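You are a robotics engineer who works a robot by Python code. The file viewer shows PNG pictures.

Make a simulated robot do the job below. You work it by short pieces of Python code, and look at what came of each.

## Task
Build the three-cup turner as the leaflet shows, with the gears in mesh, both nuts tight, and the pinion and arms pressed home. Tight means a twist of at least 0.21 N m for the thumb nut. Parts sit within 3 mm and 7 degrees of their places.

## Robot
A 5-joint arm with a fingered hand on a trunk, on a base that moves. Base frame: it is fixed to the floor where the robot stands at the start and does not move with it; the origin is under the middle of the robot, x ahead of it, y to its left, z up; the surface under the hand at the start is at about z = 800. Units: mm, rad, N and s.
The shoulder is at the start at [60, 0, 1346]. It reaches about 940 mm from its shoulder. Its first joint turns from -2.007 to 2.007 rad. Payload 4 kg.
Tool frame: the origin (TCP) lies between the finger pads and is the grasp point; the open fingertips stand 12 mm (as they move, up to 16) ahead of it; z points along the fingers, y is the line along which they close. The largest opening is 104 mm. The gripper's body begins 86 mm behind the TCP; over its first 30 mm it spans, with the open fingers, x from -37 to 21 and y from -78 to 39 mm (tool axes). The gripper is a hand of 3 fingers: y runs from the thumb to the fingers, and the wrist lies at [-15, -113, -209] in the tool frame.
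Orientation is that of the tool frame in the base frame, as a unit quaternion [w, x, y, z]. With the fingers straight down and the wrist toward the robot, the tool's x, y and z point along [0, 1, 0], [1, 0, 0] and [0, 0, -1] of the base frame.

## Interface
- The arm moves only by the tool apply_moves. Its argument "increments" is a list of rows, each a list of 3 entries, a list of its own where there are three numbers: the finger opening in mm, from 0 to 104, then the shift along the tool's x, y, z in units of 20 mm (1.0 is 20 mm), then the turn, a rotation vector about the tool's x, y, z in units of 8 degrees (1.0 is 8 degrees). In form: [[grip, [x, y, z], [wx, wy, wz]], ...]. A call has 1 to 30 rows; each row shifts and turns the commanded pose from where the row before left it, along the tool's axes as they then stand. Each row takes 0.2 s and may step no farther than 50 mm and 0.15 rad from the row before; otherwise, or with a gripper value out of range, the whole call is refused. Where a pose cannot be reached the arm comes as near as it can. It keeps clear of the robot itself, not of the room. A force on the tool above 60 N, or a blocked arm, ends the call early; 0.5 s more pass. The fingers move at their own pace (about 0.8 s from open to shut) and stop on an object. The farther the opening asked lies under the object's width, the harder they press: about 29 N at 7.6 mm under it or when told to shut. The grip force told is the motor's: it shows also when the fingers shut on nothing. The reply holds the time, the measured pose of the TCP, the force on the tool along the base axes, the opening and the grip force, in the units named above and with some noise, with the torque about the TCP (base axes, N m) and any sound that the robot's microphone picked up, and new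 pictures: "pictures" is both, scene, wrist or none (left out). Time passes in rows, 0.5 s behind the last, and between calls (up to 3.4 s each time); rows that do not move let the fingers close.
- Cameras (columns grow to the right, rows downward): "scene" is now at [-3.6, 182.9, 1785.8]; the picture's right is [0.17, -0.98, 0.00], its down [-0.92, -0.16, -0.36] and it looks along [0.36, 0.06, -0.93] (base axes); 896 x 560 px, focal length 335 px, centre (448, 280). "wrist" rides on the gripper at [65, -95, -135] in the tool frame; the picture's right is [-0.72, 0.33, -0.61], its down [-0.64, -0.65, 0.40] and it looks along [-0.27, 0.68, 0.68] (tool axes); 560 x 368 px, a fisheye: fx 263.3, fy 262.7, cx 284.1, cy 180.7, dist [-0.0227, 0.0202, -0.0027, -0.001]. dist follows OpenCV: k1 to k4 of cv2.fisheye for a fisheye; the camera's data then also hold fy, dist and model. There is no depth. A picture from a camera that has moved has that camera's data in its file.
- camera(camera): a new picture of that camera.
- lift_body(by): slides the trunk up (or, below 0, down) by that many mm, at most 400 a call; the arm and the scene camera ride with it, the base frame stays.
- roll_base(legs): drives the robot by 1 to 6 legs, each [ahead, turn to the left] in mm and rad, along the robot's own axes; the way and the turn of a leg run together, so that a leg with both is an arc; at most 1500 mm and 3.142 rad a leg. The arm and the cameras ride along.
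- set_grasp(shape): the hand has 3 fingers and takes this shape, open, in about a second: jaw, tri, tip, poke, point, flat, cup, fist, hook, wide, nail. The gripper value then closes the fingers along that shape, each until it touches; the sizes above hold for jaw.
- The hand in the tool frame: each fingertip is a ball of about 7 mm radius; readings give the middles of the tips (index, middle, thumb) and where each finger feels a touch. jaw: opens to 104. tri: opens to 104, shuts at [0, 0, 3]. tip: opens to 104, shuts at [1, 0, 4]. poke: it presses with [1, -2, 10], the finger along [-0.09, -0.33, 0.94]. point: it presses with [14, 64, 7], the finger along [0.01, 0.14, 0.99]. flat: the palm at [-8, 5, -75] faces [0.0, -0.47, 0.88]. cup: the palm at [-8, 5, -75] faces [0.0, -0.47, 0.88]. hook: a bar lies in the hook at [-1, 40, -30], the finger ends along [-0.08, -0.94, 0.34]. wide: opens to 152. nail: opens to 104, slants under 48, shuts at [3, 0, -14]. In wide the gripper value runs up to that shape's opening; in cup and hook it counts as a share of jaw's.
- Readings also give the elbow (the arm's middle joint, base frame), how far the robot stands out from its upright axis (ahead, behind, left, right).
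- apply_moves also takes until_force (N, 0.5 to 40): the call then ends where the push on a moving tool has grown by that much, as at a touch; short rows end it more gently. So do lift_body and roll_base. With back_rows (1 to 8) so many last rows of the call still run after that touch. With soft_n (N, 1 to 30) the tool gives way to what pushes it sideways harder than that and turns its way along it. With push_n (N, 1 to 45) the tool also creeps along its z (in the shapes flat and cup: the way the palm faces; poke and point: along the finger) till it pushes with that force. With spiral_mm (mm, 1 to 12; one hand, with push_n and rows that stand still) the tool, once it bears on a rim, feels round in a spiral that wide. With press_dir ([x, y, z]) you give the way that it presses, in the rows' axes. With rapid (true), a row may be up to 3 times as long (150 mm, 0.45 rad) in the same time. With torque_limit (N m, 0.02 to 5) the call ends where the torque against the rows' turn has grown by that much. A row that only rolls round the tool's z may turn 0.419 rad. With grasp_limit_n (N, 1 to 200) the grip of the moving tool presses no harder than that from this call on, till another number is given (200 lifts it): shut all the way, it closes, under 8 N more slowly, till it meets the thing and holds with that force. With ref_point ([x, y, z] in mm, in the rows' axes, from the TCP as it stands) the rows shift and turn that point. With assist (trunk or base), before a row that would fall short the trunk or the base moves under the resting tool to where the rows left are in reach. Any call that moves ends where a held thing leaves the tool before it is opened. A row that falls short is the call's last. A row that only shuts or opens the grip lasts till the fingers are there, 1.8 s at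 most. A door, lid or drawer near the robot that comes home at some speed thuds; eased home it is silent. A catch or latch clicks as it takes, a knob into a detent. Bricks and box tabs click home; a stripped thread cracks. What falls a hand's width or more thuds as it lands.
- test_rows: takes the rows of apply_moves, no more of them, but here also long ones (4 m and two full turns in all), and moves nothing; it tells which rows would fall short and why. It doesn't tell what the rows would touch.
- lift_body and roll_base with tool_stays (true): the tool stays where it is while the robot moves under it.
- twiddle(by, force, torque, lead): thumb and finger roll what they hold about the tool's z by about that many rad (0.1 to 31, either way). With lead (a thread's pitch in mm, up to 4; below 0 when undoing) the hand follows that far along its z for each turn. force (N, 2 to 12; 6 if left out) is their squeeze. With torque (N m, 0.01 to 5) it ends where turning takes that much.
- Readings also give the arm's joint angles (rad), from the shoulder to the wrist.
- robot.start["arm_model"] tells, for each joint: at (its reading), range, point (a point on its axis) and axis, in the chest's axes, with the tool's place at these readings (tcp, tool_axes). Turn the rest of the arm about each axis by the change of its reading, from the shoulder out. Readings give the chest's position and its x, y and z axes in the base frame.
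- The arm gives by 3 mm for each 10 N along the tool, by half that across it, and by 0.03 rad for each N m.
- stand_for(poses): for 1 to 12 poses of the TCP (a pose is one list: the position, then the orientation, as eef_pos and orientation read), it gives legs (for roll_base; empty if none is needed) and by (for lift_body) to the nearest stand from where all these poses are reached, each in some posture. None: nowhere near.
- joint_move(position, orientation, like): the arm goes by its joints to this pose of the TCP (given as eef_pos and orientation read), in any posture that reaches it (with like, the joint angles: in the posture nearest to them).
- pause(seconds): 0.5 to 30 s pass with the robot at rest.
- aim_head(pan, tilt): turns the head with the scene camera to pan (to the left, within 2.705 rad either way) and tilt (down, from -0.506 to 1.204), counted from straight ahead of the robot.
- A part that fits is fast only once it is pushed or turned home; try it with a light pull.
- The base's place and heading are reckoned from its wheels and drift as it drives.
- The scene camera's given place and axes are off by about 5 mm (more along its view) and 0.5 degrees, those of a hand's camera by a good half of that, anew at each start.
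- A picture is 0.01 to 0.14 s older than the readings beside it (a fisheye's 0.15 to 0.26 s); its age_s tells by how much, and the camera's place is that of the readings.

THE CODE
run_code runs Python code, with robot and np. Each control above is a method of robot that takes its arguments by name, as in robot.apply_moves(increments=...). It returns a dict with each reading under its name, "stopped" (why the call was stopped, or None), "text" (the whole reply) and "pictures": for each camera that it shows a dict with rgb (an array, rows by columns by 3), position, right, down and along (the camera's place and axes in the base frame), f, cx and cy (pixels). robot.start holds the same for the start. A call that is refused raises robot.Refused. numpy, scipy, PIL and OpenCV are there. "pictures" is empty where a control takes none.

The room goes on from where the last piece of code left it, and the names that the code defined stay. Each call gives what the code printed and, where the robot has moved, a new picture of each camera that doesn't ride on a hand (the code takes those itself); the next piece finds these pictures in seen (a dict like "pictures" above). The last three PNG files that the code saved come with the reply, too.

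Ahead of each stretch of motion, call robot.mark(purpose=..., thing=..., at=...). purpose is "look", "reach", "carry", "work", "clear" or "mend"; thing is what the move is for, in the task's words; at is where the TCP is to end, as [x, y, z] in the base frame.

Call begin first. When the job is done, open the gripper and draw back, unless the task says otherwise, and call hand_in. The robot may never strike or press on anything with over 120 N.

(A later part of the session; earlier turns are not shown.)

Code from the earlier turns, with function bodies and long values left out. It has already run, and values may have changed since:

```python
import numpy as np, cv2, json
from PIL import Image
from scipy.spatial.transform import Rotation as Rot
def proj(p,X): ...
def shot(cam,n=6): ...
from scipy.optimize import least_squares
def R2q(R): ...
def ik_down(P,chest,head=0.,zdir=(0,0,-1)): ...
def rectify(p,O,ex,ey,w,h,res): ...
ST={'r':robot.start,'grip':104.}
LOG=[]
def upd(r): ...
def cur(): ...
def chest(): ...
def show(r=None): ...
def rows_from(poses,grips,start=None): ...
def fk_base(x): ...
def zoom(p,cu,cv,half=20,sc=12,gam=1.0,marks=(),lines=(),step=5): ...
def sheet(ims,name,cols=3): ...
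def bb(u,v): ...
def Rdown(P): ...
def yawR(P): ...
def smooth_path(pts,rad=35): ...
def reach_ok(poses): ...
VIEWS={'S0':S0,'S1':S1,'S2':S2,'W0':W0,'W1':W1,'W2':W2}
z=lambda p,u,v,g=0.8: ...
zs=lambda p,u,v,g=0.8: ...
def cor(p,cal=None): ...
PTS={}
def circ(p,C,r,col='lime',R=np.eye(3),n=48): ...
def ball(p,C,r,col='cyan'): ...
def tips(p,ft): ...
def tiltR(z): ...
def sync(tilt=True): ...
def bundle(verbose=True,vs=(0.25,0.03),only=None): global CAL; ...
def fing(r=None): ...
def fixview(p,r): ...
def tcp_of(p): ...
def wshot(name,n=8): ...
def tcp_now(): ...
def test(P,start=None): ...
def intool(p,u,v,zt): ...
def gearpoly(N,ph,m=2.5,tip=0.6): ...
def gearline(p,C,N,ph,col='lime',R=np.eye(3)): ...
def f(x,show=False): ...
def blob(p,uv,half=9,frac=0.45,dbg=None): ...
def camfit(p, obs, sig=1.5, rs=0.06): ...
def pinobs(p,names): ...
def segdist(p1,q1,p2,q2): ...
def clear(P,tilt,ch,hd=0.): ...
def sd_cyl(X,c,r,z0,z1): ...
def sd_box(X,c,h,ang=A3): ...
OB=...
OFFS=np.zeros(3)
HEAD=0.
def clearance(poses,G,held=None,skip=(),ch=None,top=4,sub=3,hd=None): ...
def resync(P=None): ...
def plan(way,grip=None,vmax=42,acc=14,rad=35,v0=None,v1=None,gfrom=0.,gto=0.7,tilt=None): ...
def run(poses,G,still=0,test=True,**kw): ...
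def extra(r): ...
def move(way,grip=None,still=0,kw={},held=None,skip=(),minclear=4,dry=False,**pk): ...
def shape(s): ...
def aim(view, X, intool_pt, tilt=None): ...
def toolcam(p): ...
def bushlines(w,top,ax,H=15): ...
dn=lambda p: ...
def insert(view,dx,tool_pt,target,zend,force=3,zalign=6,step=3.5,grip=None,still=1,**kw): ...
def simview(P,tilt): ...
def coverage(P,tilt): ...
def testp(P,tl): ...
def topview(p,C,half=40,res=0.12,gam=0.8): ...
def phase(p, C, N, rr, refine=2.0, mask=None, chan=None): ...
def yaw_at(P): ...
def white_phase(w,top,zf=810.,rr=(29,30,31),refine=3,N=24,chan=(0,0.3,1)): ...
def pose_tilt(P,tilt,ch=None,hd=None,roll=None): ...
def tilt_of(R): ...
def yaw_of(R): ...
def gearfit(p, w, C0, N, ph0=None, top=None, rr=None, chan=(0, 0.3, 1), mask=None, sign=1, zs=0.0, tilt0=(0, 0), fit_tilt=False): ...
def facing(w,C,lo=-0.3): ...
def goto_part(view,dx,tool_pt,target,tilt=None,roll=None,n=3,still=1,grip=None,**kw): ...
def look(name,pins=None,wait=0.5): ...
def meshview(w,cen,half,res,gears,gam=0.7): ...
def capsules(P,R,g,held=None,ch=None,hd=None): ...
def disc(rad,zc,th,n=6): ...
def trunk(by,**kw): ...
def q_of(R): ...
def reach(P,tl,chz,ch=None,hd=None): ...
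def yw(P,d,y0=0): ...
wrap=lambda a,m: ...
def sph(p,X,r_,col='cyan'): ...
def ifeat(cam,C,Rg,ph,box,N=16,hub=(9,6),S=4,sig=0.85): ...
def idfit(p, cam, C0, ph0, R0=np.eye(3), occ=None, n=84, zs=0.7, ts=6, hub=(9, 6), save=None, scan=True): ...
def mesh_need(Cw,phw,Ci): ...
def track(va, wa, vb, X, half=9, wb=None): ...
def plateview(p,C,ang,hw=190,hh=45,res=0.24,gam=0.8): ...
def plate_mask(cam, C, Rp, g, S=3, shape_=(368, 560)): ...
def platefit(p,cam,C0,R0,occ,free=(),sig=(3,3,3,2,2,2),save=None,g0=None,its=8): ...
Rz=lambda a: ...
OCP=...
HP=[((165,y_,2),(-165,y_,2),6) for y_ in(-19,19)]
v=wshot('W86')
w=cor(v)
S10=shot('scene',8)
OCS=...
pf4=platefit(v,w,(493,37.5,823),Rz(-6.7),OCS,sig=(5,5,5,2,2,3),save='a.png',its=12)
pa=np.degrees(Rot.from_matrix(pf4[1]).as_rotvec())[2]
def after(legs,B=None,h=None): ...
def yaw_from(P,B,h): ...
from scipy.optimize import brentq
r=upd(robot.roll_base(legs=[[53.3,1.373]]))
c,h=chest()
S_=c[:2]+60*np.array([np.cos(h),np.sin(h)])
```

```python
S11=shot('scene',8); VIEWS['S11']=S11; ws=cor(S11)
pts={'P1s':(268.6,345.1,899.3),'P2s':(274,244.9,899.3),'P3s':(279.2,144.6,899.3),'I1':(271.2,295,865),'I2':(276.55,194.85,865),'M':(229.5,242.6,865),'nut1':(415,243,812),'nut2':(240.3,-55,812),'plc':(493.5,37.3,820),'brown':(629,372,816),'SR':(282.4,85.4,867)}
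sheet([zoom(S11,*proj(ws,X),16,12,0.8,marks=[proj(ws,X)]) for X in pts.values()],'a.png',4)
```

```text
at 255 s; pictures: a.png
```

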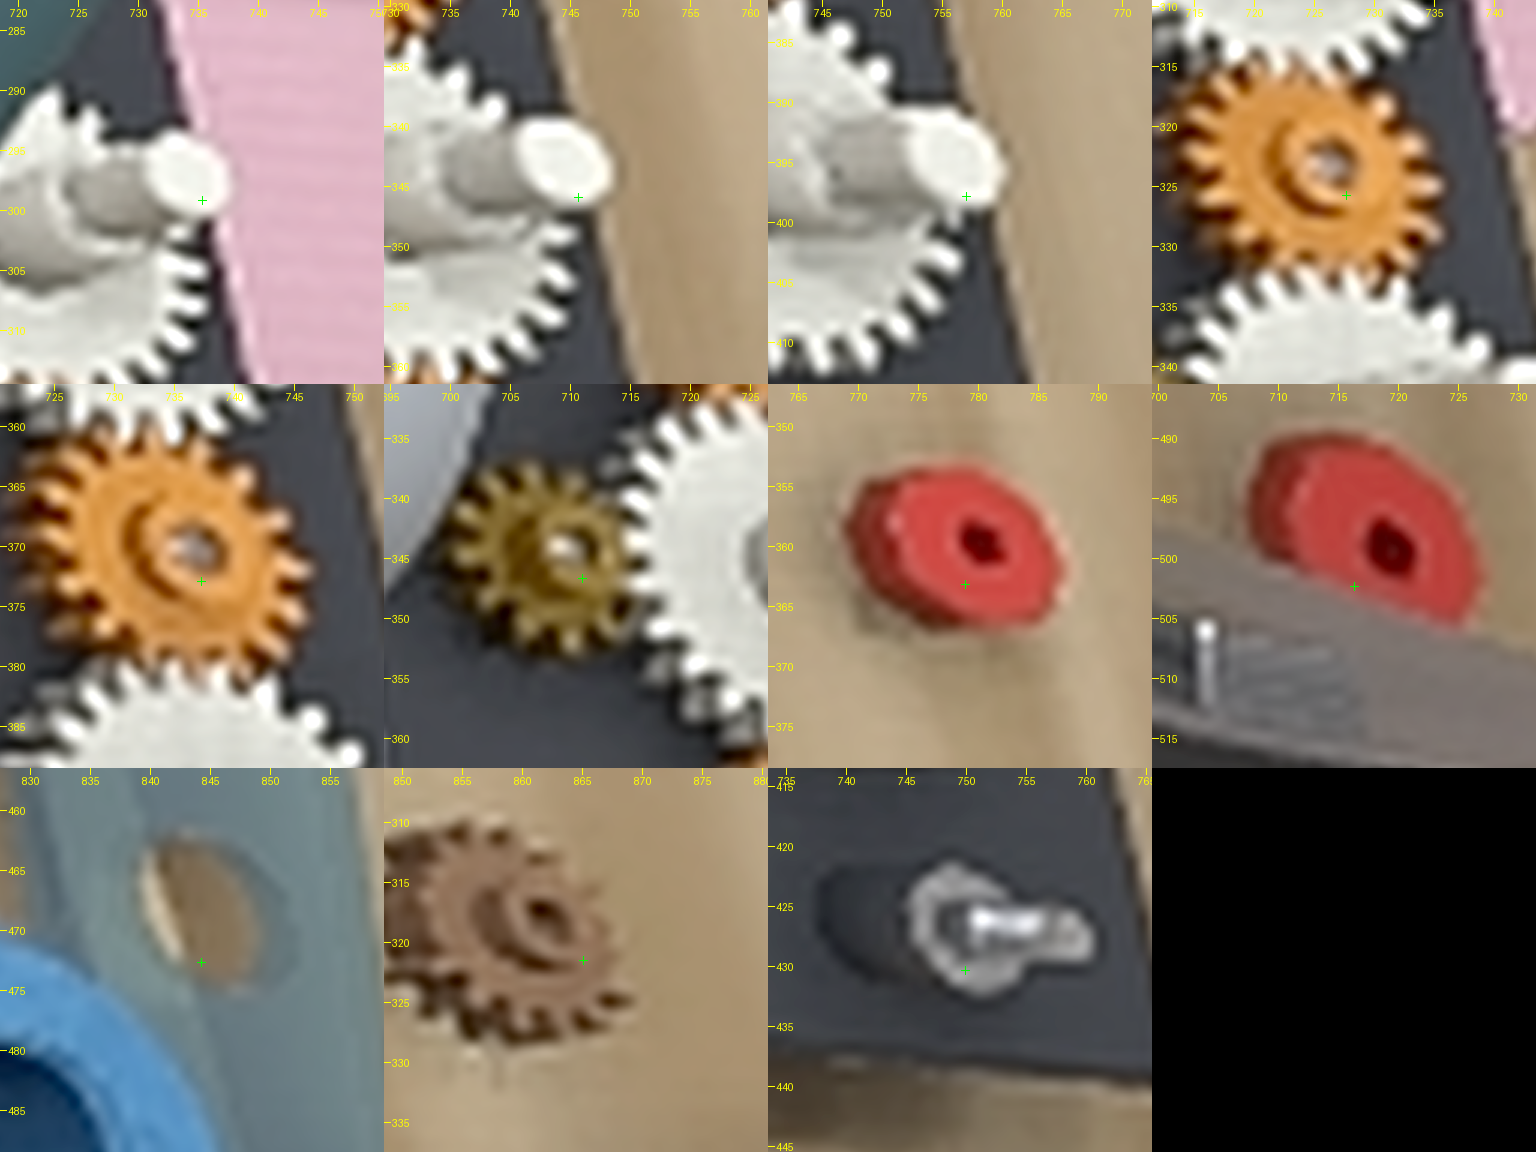

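```python
def drift(p,obs):
    global OFFS,HEAD
    w_=cor(p); f=lambda x:np.concatenate([proj(w_,Rz(x[2])@np.array(X,float)+[x[0],x[1],0])-uv for X,uv in obs])
    s=least_squares(f,np.zeros(3)); OFFS=np.r_[s.x[:2],0]; HEAD=np.radians(s.x[2]); print('OFFS',OFFS,'HEAD deg',s.x[2],'res',s.fun.round(1))
def Wp(X): return Rz(np.degrees(HEAD))@np.array(X,float)+OFFS
drift(S11,[(pts['P1s'],(734.1,297)),(pts['P2s'],(744.4,343)),(pts['P3s'],(756.2,394.6)),(pts['I1'],(726.6,323)),(pts['I2'],(736.8,370.2)),(pts['M'],(710.2,344.2)),(pts['plc'],(844,468.6)),(pts['SR'],(749.8,426.9))])
T=Wp([493.5,37.3,858]); print(T)
def arcway(P1,z=935,n=5):
    P0=ST['cmd'][0]; c,h=chest(); S_=c[:2]+60*np.array([np.cos(h),np.sin(h)])
    a0,a1=[np.arctan2(*(P[:2]-S_)[::-1]) for P in(P0,np.array(P1))]; r0,r1=[np.hypot(*(P[:2]-S_)) for P in(P0,np.array(P1))]
    return [(*(S_+(r0+(r1-r0)*k-60*np.sin(np.pi*k))*np.array([np.cos(a0+(a1-a0)*k),np.sin(a0+(a1-a0)*k)])),z) for k in np.arange(1,n)/n]
way=arcway(T,935,6)+[(T[0],T[1]+15,905),T]
r=move(way,64,still=3,vmax=48,rad=45)
v=wshot('W87'); w=cor(v); fing()
Image.fromarray(v['rgb']).resize((1120,736),Image.LANCZOS).save('b.png')
OCP0=[[(236,284),(240,270),(262,262),(288,250),(300,238),(305,215),(330,185),(400,165),(440,230),(410,275),(385,268),(345,280),(332,292),(310,299),(292,303),(290,312),(265,304),(238,296)]]
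pf=platefit(v,w,Wp([493.5,37.3,823.5]),Rz(-6.86+np.degrees(HEAD)),OCP0,sig=(5,5,5,2,2,3),save='a.png',its=14)
```

```text
OFFS [1.28 3.23 0.  ] HEAD deg 0.5289752138121282 res [-0.  -0.4  0.3  0.1  0.3  0.1  0.   0.2 -0.2 -0.1  0.  -0.  -0.3 -0.2
 -0.1  0.3]
[494.41  45.09 858.  ]
clear: [('foam1', (23, 'thumb2', [494.0, 45.0, 858.0])), ('plate', (26, 'idx', [494.0, 45.0, 858.0])), ('g1', (34, 'thumb', [333.0, 388.0, 935.0])), ('SL', (37, 'thumb', [303.0, 425.0, 935.0]))]
t 260.5 stop None | pos [495.1, 44.4, 861.6] z [-0.004, 0.002, -1.0] yaw -6.3 | F [-1.0, 0.1, -0.5] T [-0.03, 0.0, 0.02] | open 62.3 gf 0.0 | chest [-128.5, 36.4, 1141.8]
tips [[8.4, 38.3, 3.7], [-8.6, 39.1, 3.2], [0.5, -39.7, 2.8]] touch None meanF [0.05, -0.46, 0.16]
plate [492.97  45.1  824.2 ] rotvec deg [-0.32 -0.49 -6.12] {} rms 0.087 8
at 261 s; pictures: scene, b.png, a.png
```

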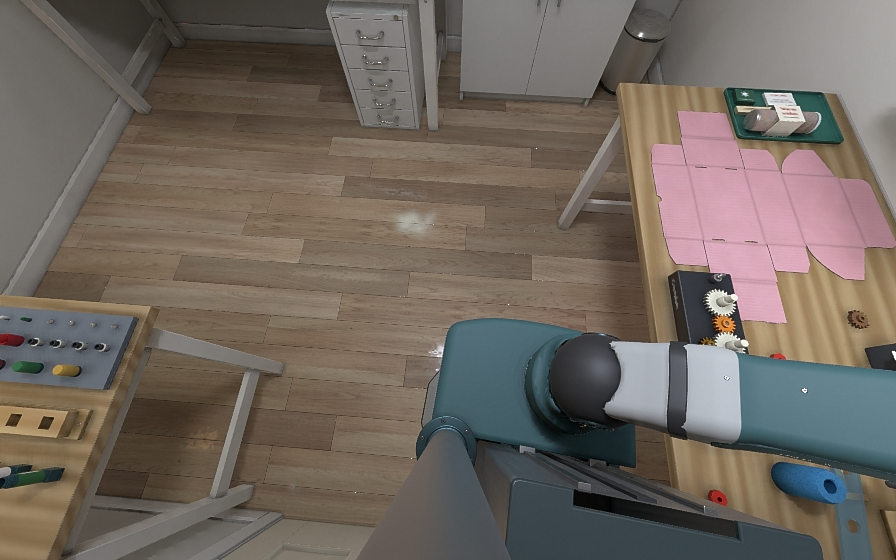

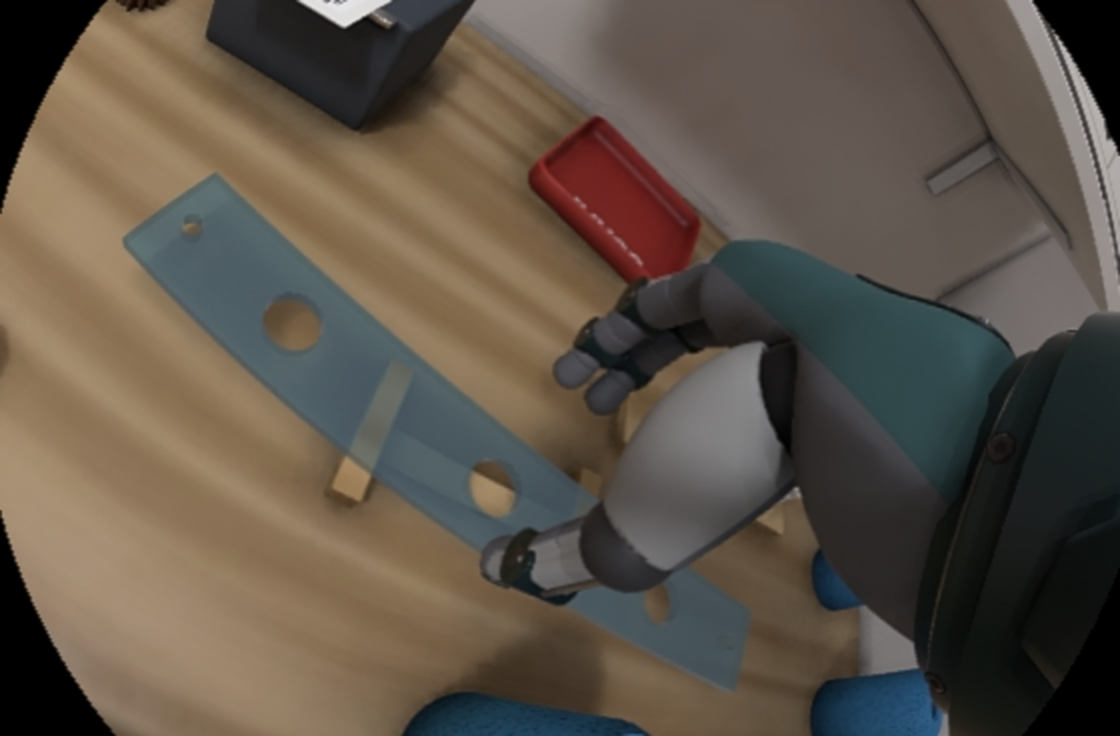

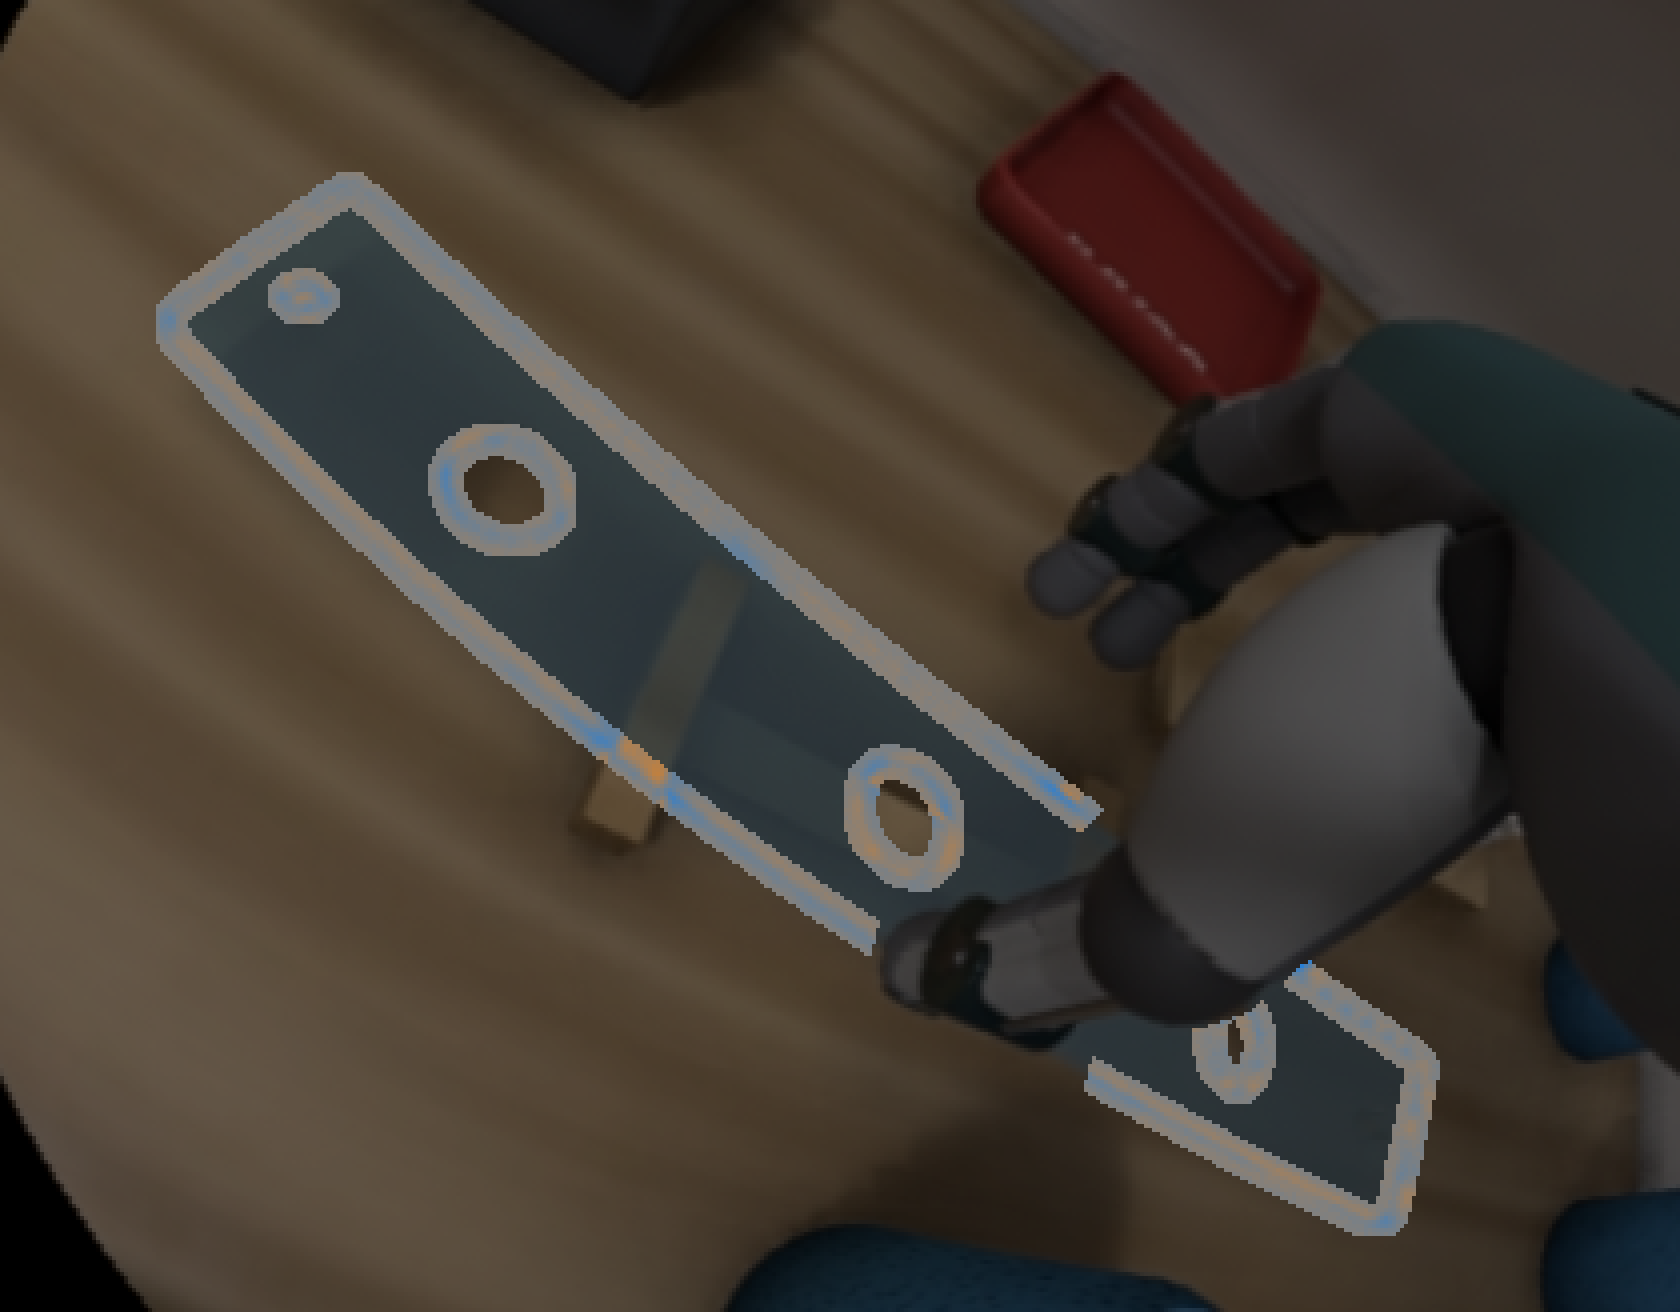

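```python
A=aim(v,pf[0],(-0.2,-0.3,-2.4)); print(A)
OB.pop('plate',None)
r=move([(A[0],A[1],A[2]+18),A],grip=60,still=2,rad=8,vmax=14,acc=8)
v=wshot('W88'); w=cor(v); P,R=tcp_of(v); fing()
OCP1=[[(238,280),(242,264),(262,256),(288,246),(300,236),(305,215),(330,185),(400,165),(440,230),(410,275),(385,268),(345,280),(332,290),(310,297),(292,300),(290,308),(265,300),(240,292)],[(274,190),(278,168),(310,140),(360,125),(360,190),(318,200),(302,212),(290,208)]]
pf2=platefit(v,w,pf[0],pf[1],OCP1,sig=(5,5,5,2,2,2)); e=R.T@(pf2[0]-P); print('in tool',e)
if abs(e[2]+2.4)<1.1 and abs(e[0])<2.5:
    r=run([ST['cmd']],[0],still=4,grasp_limit_n=6); fing()
    v=wshot('W89'); P,R=tcp_of(v); pf3=platefit(v,cor(v),pf2[0],pf2[1],OCP,sig=(5,5,5,3,3,3)); print('in tool',R.T@(pf3[0]-P))
    Pc=ST['cmd'][0]
    r=run([(Pc+[0,0,k],pose_tilt(Pc,0)) for k in(3,7,10)],[0]*3,still=5); fing()
    v=wshot('W90'); P,R=tcp_of(v); pf3=platefit(v,cor(v),P+R@e,pf2[1],OCP,sig=(5,5,5,3,3,3),save='a.png'); print('in tool',R.T@(pf3[0]-P))
    zoom(v,285,235,64,10,0.7,step=10).save('b.png')
```

```text
[492.66  45.96 818.33]
clear: [('foam1', (23, 'thumb2', [493.0, 46.0, 831.0])), ('rack', (57, 'mid', [493.0, 46.0, 818.0])), ('arm1', (65, 'mid', [494.0, 45.0, 856.0])), ('base', (102, 'thumb2', [493.0, 46.0, 822.0]))]
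t 262.0 stop None | pos [494.0, 45.2, 818.6] z [-0.005, 0.003, -1.0] yaw -6.3 | F [0.5, 0.5, 0.9] T [-0.02, -0.01, -0.01] | open 60.0 gf 0.0 | chest [-128.6, 36.4, 1141.8]
tips [[8.2, 37.8, 3.5], [-8.5, 36.8, 3.7], [-0.3, -37.8, 3.0]] touch None meanF [-0.16, 0.02, -0.11]
plate [491.93  45.19 822.45] rotvec deg [-0.3  -0.48 -6.14] {} rms 0.096 7
in tool [-0.28 -2.04 -3.78]
at 262 s; pictures: scene
```

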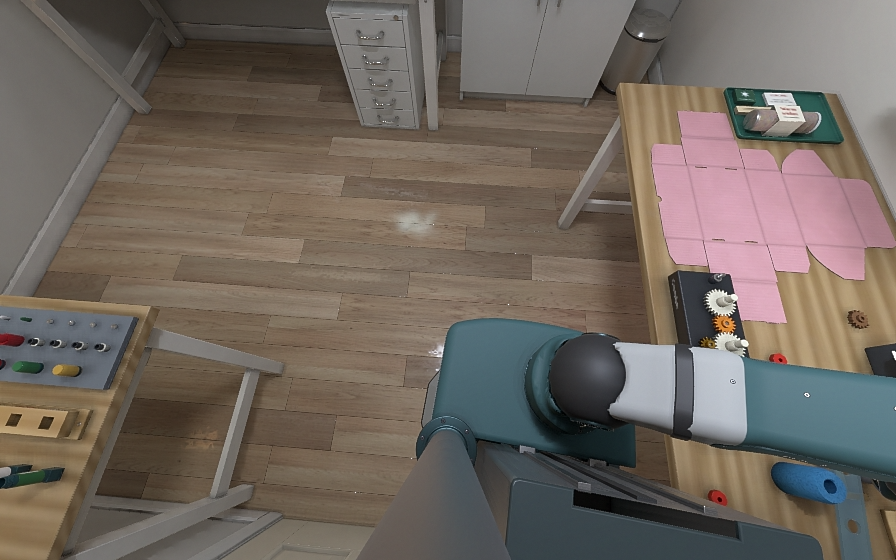

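```python
Pc=ST['cmd'][0]+R@[0,-1.4,-0.8]
r=run([(Pc,pose_tilt(Pc,0))]*2,[56,0],still=4,grasp_limit_n=6); fing()
v=wshot('W89'); P,R=tcp_of(v); pf3=platefit(v,cor(v),pf2[0],pf2[1],OCP,sig=(5,5,5,3,3,3)); e=R.T@(pf3[0]-P); print('in tool',e)
r=run([(Pc+[0,0,k],pose_tilt(Pc,0)) for k in(3,7,10)],[0]*3,still=6); fing()
v=wshot('W90'); P,R=tcp_of(v); pf3=platefit(v,cor(v),P+R@e,pf2[1],OCP,sig=(5,5,5,3,3,3),save='a.png'); print('in tool',R.T@(pf3[0]-P))
zoom(v,285,235,64,10,0.7,step=10).save('b.png')
```

```text
t 263.9 stop None | pos [492.9, 45.5, 819.6] z [-0.005, 0.003, -1.0] yaw -6.3 | F [-0.3, -0.4, 0.0] T [0.01, -0.01, -0.01] | open 46.4 gf 5.9 | chest [-128.5, 36.4, 1141.8]
tips [[8.8, 29.8, 4.0], [-9.3, 29.8, 3.7], [-1.1, -30.7, 3.2]] touch [[8.7, 25.1, 3.5], [-9.3, 25.7, 4.6], [0.5, -25.1, 3.0]] meanF [0.03, 0.0, -0.01]
plate [492.24  45.34 822.66] rotvec deg [-0.26 -0.48 -5.85] {} rms 0.097 7
in tool [-0.21 -0.55 -2.98]
t 265.8 stop None | pos [492.4, 47.2, 828.7] z [-0.005, 0.003, -1.0] yaw -6.3 | F [-0.7, -0.5, -1.5] T [-0.03, -0.04, 0.0] | open 46.4 gf 6.3 | chest [-128.4, 36.4, 1141.8]
tips [[8.8, 29.8, 4.0], [-9.3, 29.8, 3.7], [1.2, -31.1, 3.5]] touch [[8.8, 24.4, 4.0], [-8.8, 25.2, 4.7], [0.7, -24.5, 3.0]] meanF [-0.3, -0.1, -0.92]
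plate [491.63  47.1  831.6 ] rotvec deg [ 0.66 -0.73 -5.87] {} rms 0.092 7
in tool [-0.23 -0.66 -2.85]
at 266 s; pictures: scene, a.png, b.png
```

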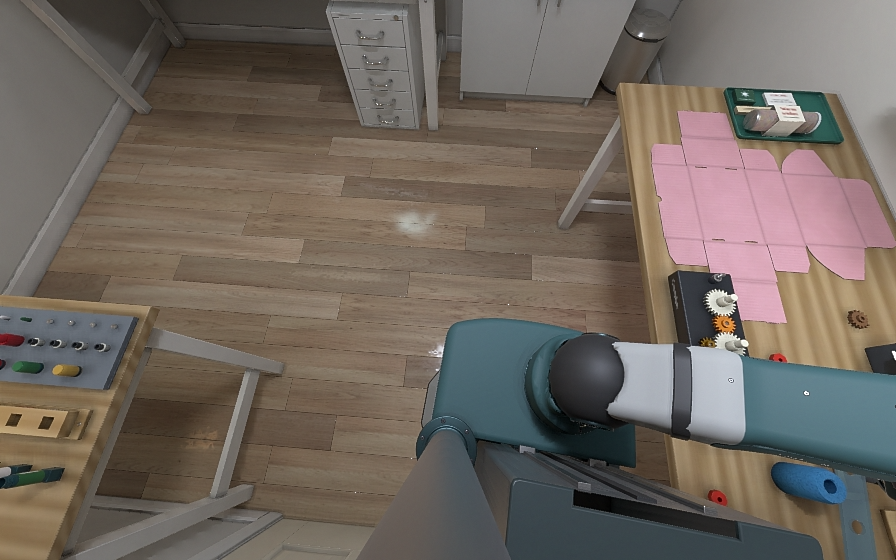

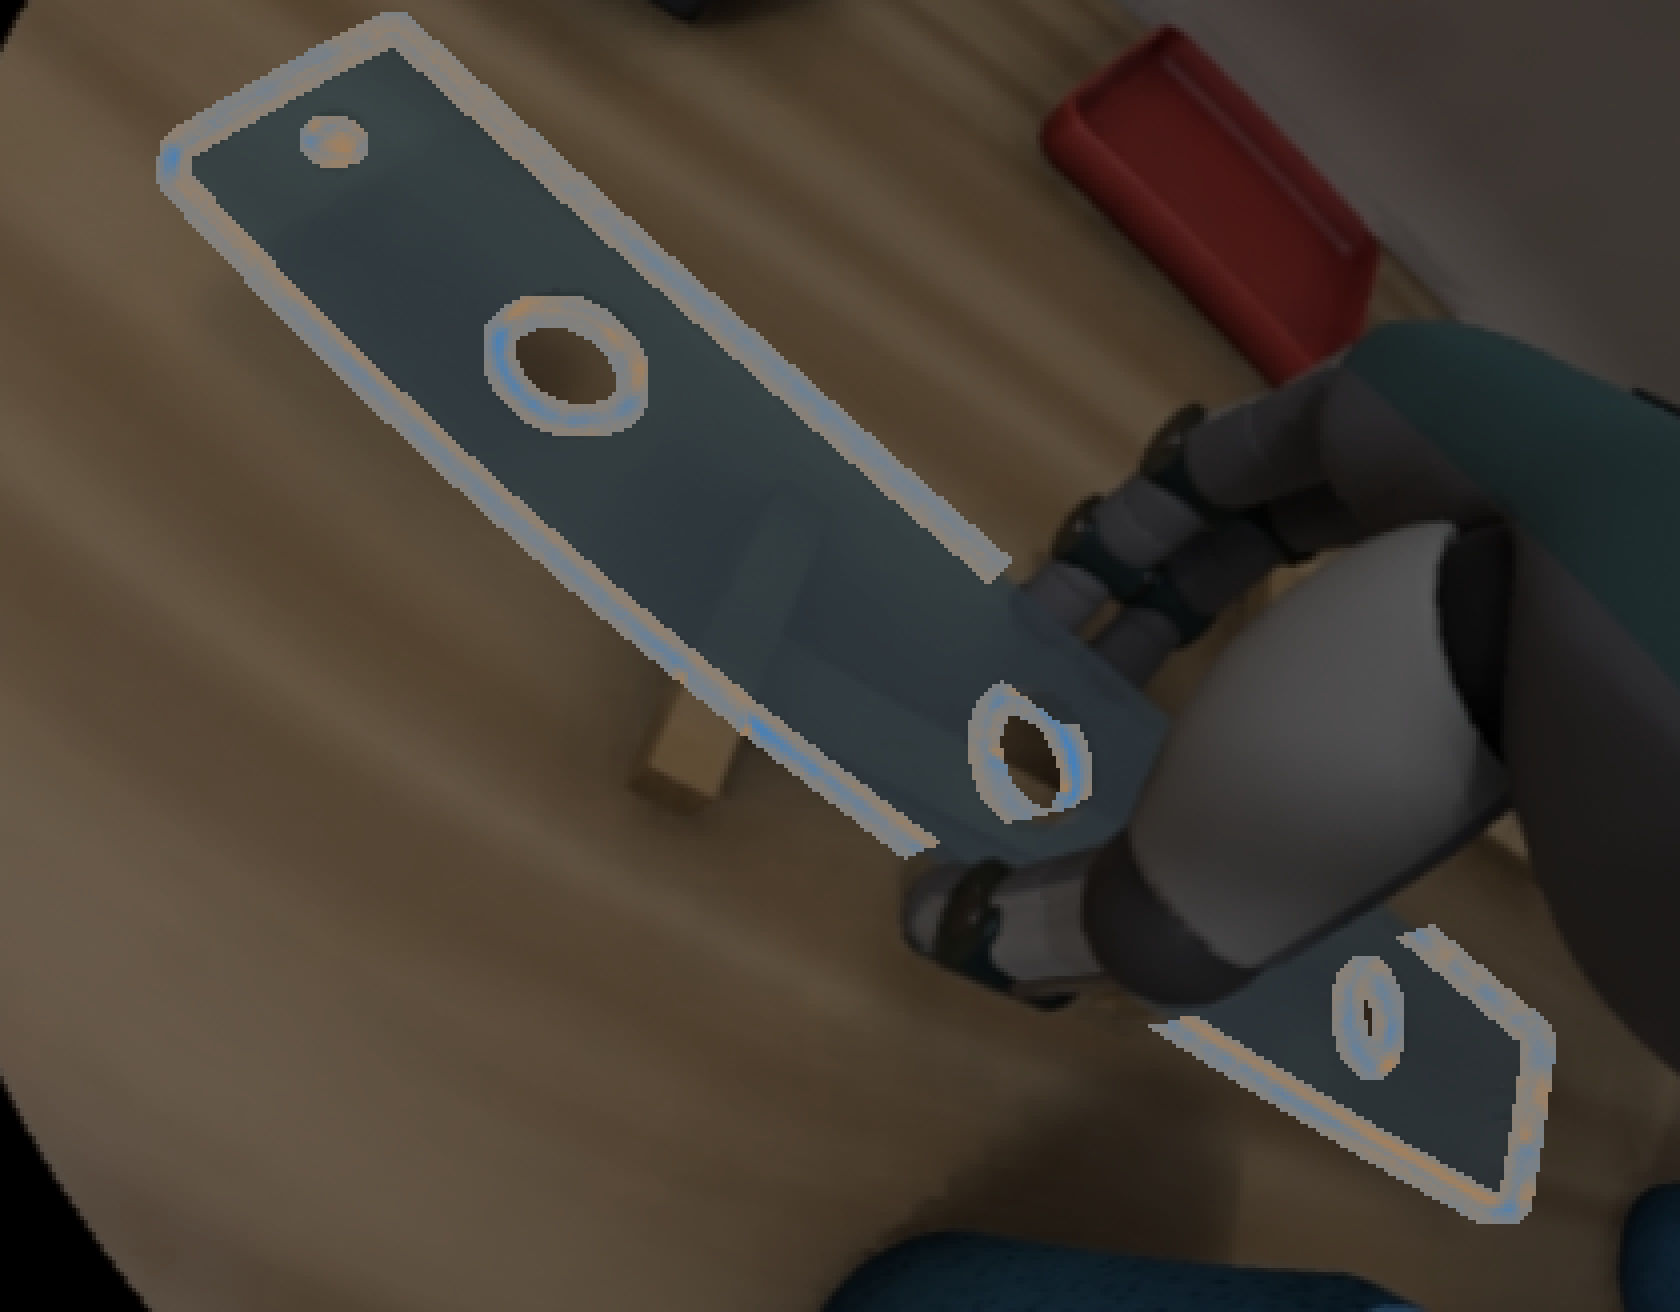

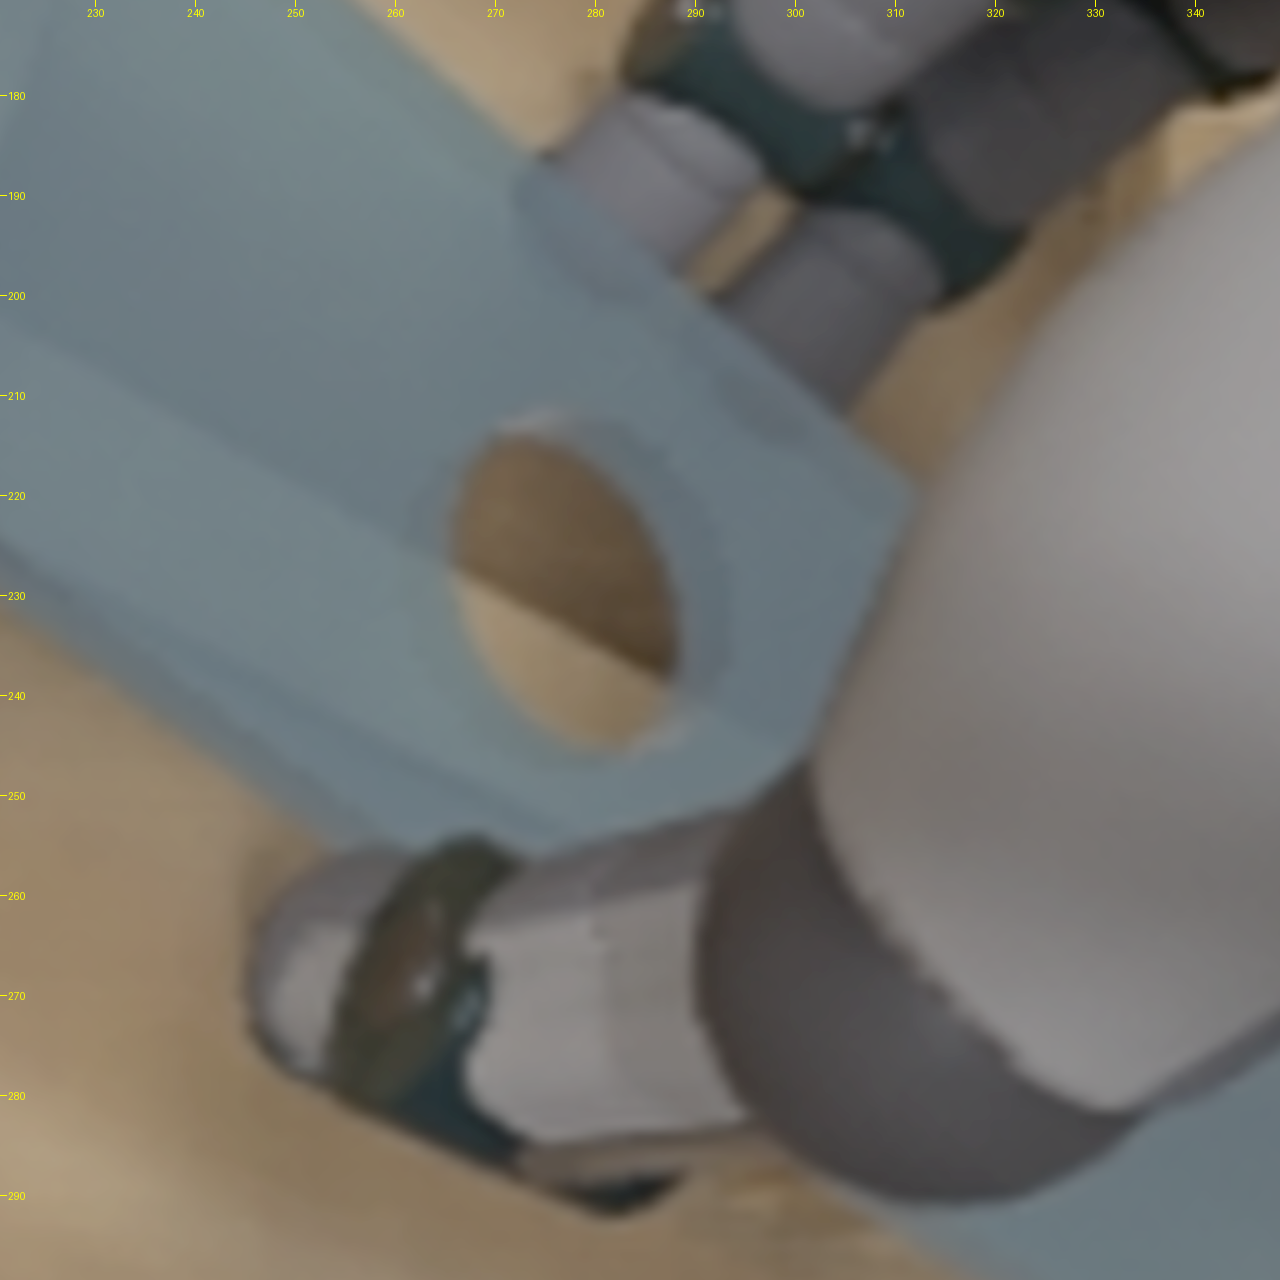

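```python
robot.mark(purpose='carry',thing='clear plate onto the spacers',at=[273,250,872])
def ptool(name,prev,save=None,occ=None,sig=(3,3,3,3,3,3)):
    v=wshot(name); P,R=tcp_of(v); f=platefit(v,cor(v),P+R@prev[0],R@prev[1],OCP if occ is None else occ,sig=sig,save=save)
    o=(R.T@(f[0]-P),R.T@f[1]); print('in tool',o[0],np.degrees(Rot.from_matrix(o[1]@prev[1].T).as_rotvec()).round(2)); return v,o
PT=(R.T@(pf3[0]-P),R.T@pf3[1])
Pc=ST['cmd'][0]
r=move([(Pc[0],Pc[1],870)],vmax=14,acc=5,held=HP,still=2); fing()
if r['stopped'] is None:
    v,PT2=ptool('W91',PT)
```

```text
clear: [('foam1', (32, 'thumb2', [491.0, 46.0, 830.0])), ('labelbox', (60, 'held', [491.0, 46.0, 830.0])), ('rack', (64, 'held', [491.0, 46.0, 830.0])), ('nut1', (65, 'held', [491.0, 46.0, 830.0]))]
t 267.5 stop None | pos [492.5, 46.0, 870.7] z [-0.005, 0.003, -1.0] yaw -6.3 | F [-0.5, -0.9, -1.2] T [0.0, 0.02, -0.01] | open 46.4 gf 6.2 | chest [-128.4, 36.4, 1141.8]
tips [[8.8, 29.8, 4.0], [-9.3, 29.8, 3.7], [1.2, -31.1, 3.5]] touch [[9.0, 25.0, 4.3], [-9.3, 25.1, 4.7], [1.0, -24.4, 3.5]] meanF [-0.09, -0.02, -0.79]
plate [491.83  45.96 873.58] rotvec deg [ 0.55 -0.72 -5.87] {} rms 0.102 7
in tool [-0.18 -0.61 -2.81] [-0.01 -0.1  -0.01]
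at 268 s; pictures: scene
```

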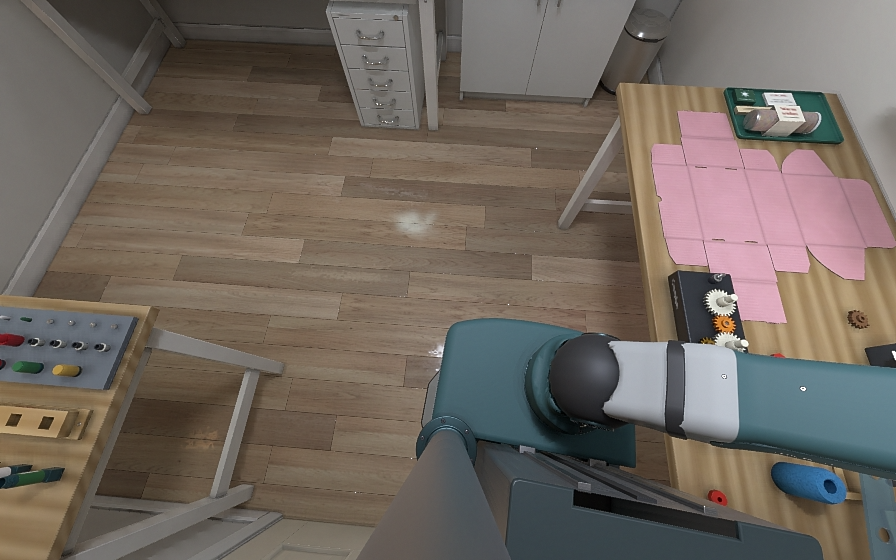

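```python
PT=PT2
P2w=Wp(PTS['P2']); L2=brentq(lambda L2:yaw_from(P2w,*after([(L2,0)]))-3.2,0,300); print(P2w,L2)
r=upd(robot.roll_base(legs=[[float(L2),0]])); show(); extra(r); fing(); print([l for l in r['text'].split('\n') if l.startswith(('robot x','cut'))])
if r['stopped'] is None and r['opening']>40:
    resync()
    r=move([(470,190,915),(335,253.5,926)],held=HP,vmax=26,acc=6,rad=40,still=4); fing()
    v=wshot('W92'); w=cor(v)
    Image.fromarray(v['rgb']).resize((1400,920),Image.LANCZOS).save('b.png')
```

```text
[273.   250.65 860.7 ] 117.00189355385537
t 269.0 stop None | pos [495.8, 165.9, 871.2] z [-0.007, 0.002, -1.0] yaw -6.0 | F [-0.4, 0.9, -2.0] T [-0.01, -0.01, -0.03] | open 45.9 gf 6.2 | chest [-125.5, 156.3, 1140.3]
tips [[8.3, 30.1, 3.8], [-9.3, 29.8, 3.7], [1.2, -31.1, 3.5]] touch [[7.9, 25.3, 4.6], [-9.2, 25.2, 4.0], [1.4, -25.0, 3.0]] meanF None
['robot x, y, heading: [-127.0, 153.4, 1.548]']
clear: [('foam1', (20, 'held', [454.0, 197.0, 913.0])), ('g3', (35, 'held', [335.0, 254.0, 926.0])), ('g2', (36, 'held', [335.0, 254.0, 926.0])), ('g1', (37, 'held', [335.0, 254.0, 926.0]))]
t 272.2 stop None | pos [334.5, 252.9, 925.3] z [0.004, 0.002, -1.0] yaw 2.8 | F [0.8, -0.3, -1.2] T [-0.03, -0.03, 0.03] | open 45.8 gf 6.2 | chest [-125.4, 154.9, 1141.2]
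tips [[8.3, 30.1, 3.8], [-9.3, 29.8, 3.7], [-0.6, -31.3, 3.7]] touch [[8.3, 25.0, 3.8], [-9.2, 24.8, 3.9], [-0.1, -24.5, 3.0]] meanF [-0.13, -0.16, -1.18]
at 272 s; pictures: scene, b.png
```

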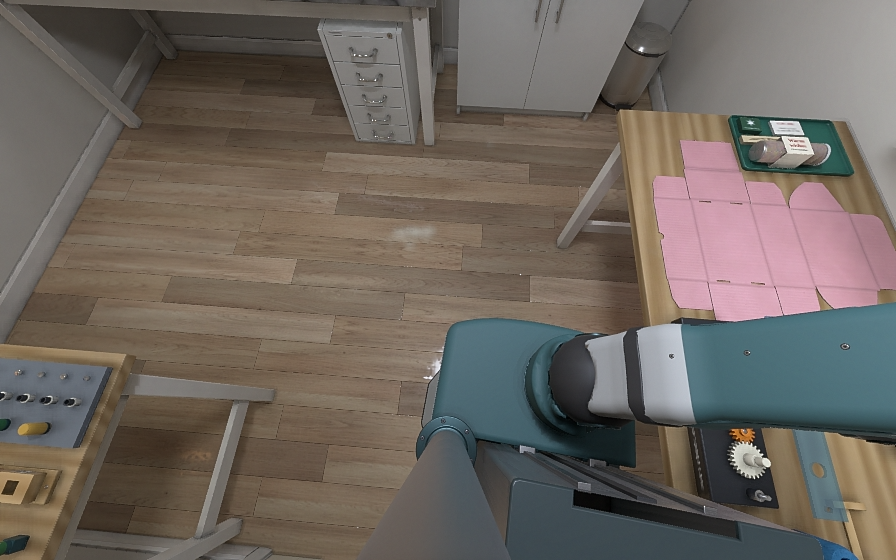

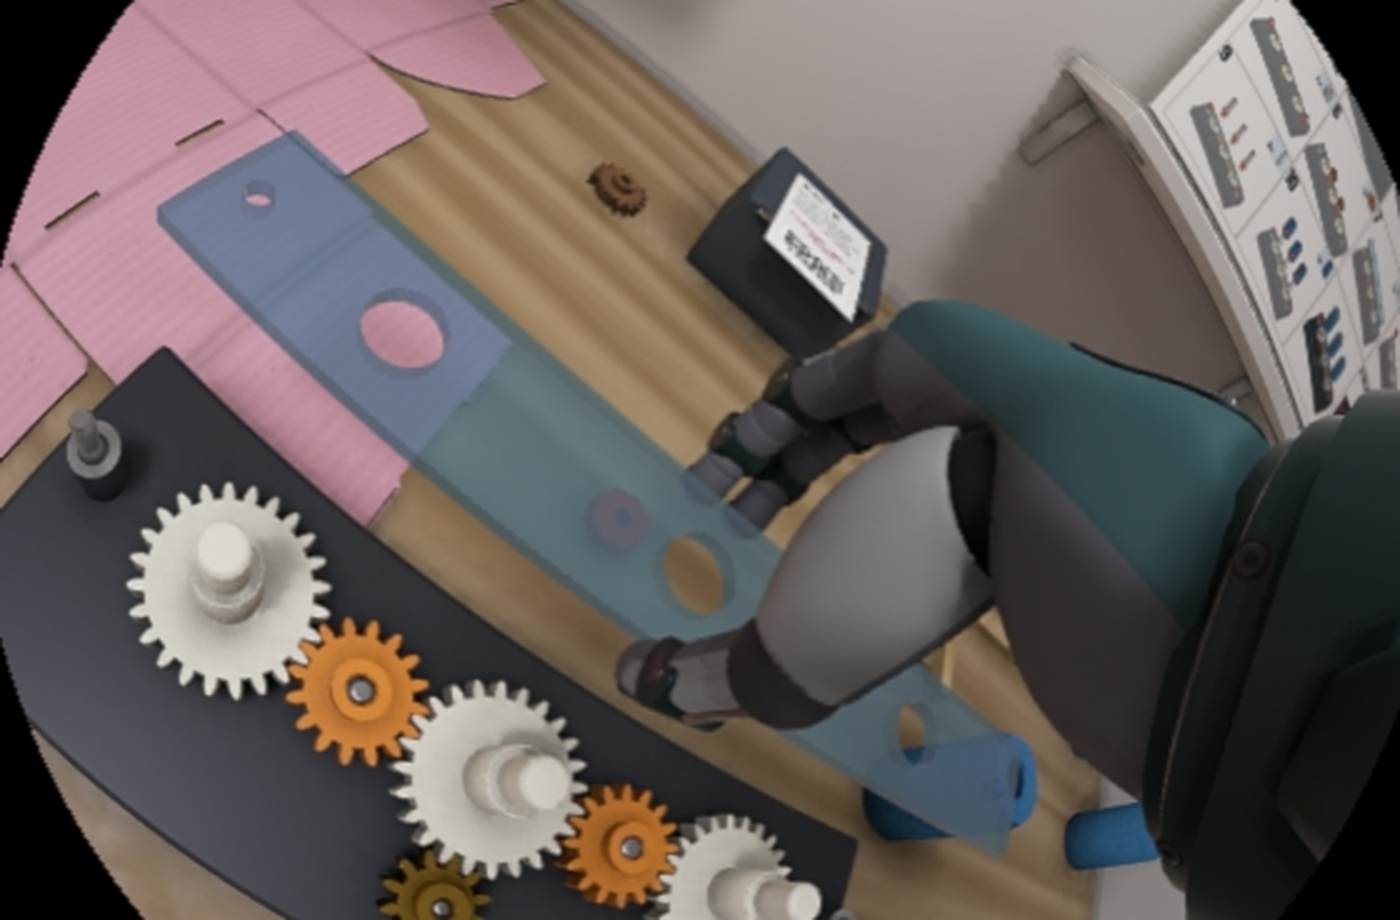

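```python
PTS['SL']=np.array([265.7,403.9,886.5]); PTS['SR']=np.array([282.4,85.4,886.5])
ims=[zoom(v,*proj(w,Wp(X)),12,16,0.7,marks=[proj(w,Wp(X))]) for X in [PTS['SL'],(265.7,403.9,867),PTS['I1'],PTS['I2'],(229.5,242.6,860),(268.6,345.1,899.3),(274,244.9,899.3),(279.2,144.6,899.3)]]
sheet(ims,'a.png',4)
OCQ=OCP+[[(340,292),(420,285),(420,345),(340,345)]]
v,PT2=ptool('W92',PT,save='b.png',occ=OCQ)
```

```text
plate [334.1  252.55 927.68] rotvec deg [-0.85 -0.84  2.94] {} rms 0.087 3
in tool [-0.3  -0.45 -2.45] [ 0.43 -1.45  0.13]
at 272 s; pictures: a.png, b.png
```

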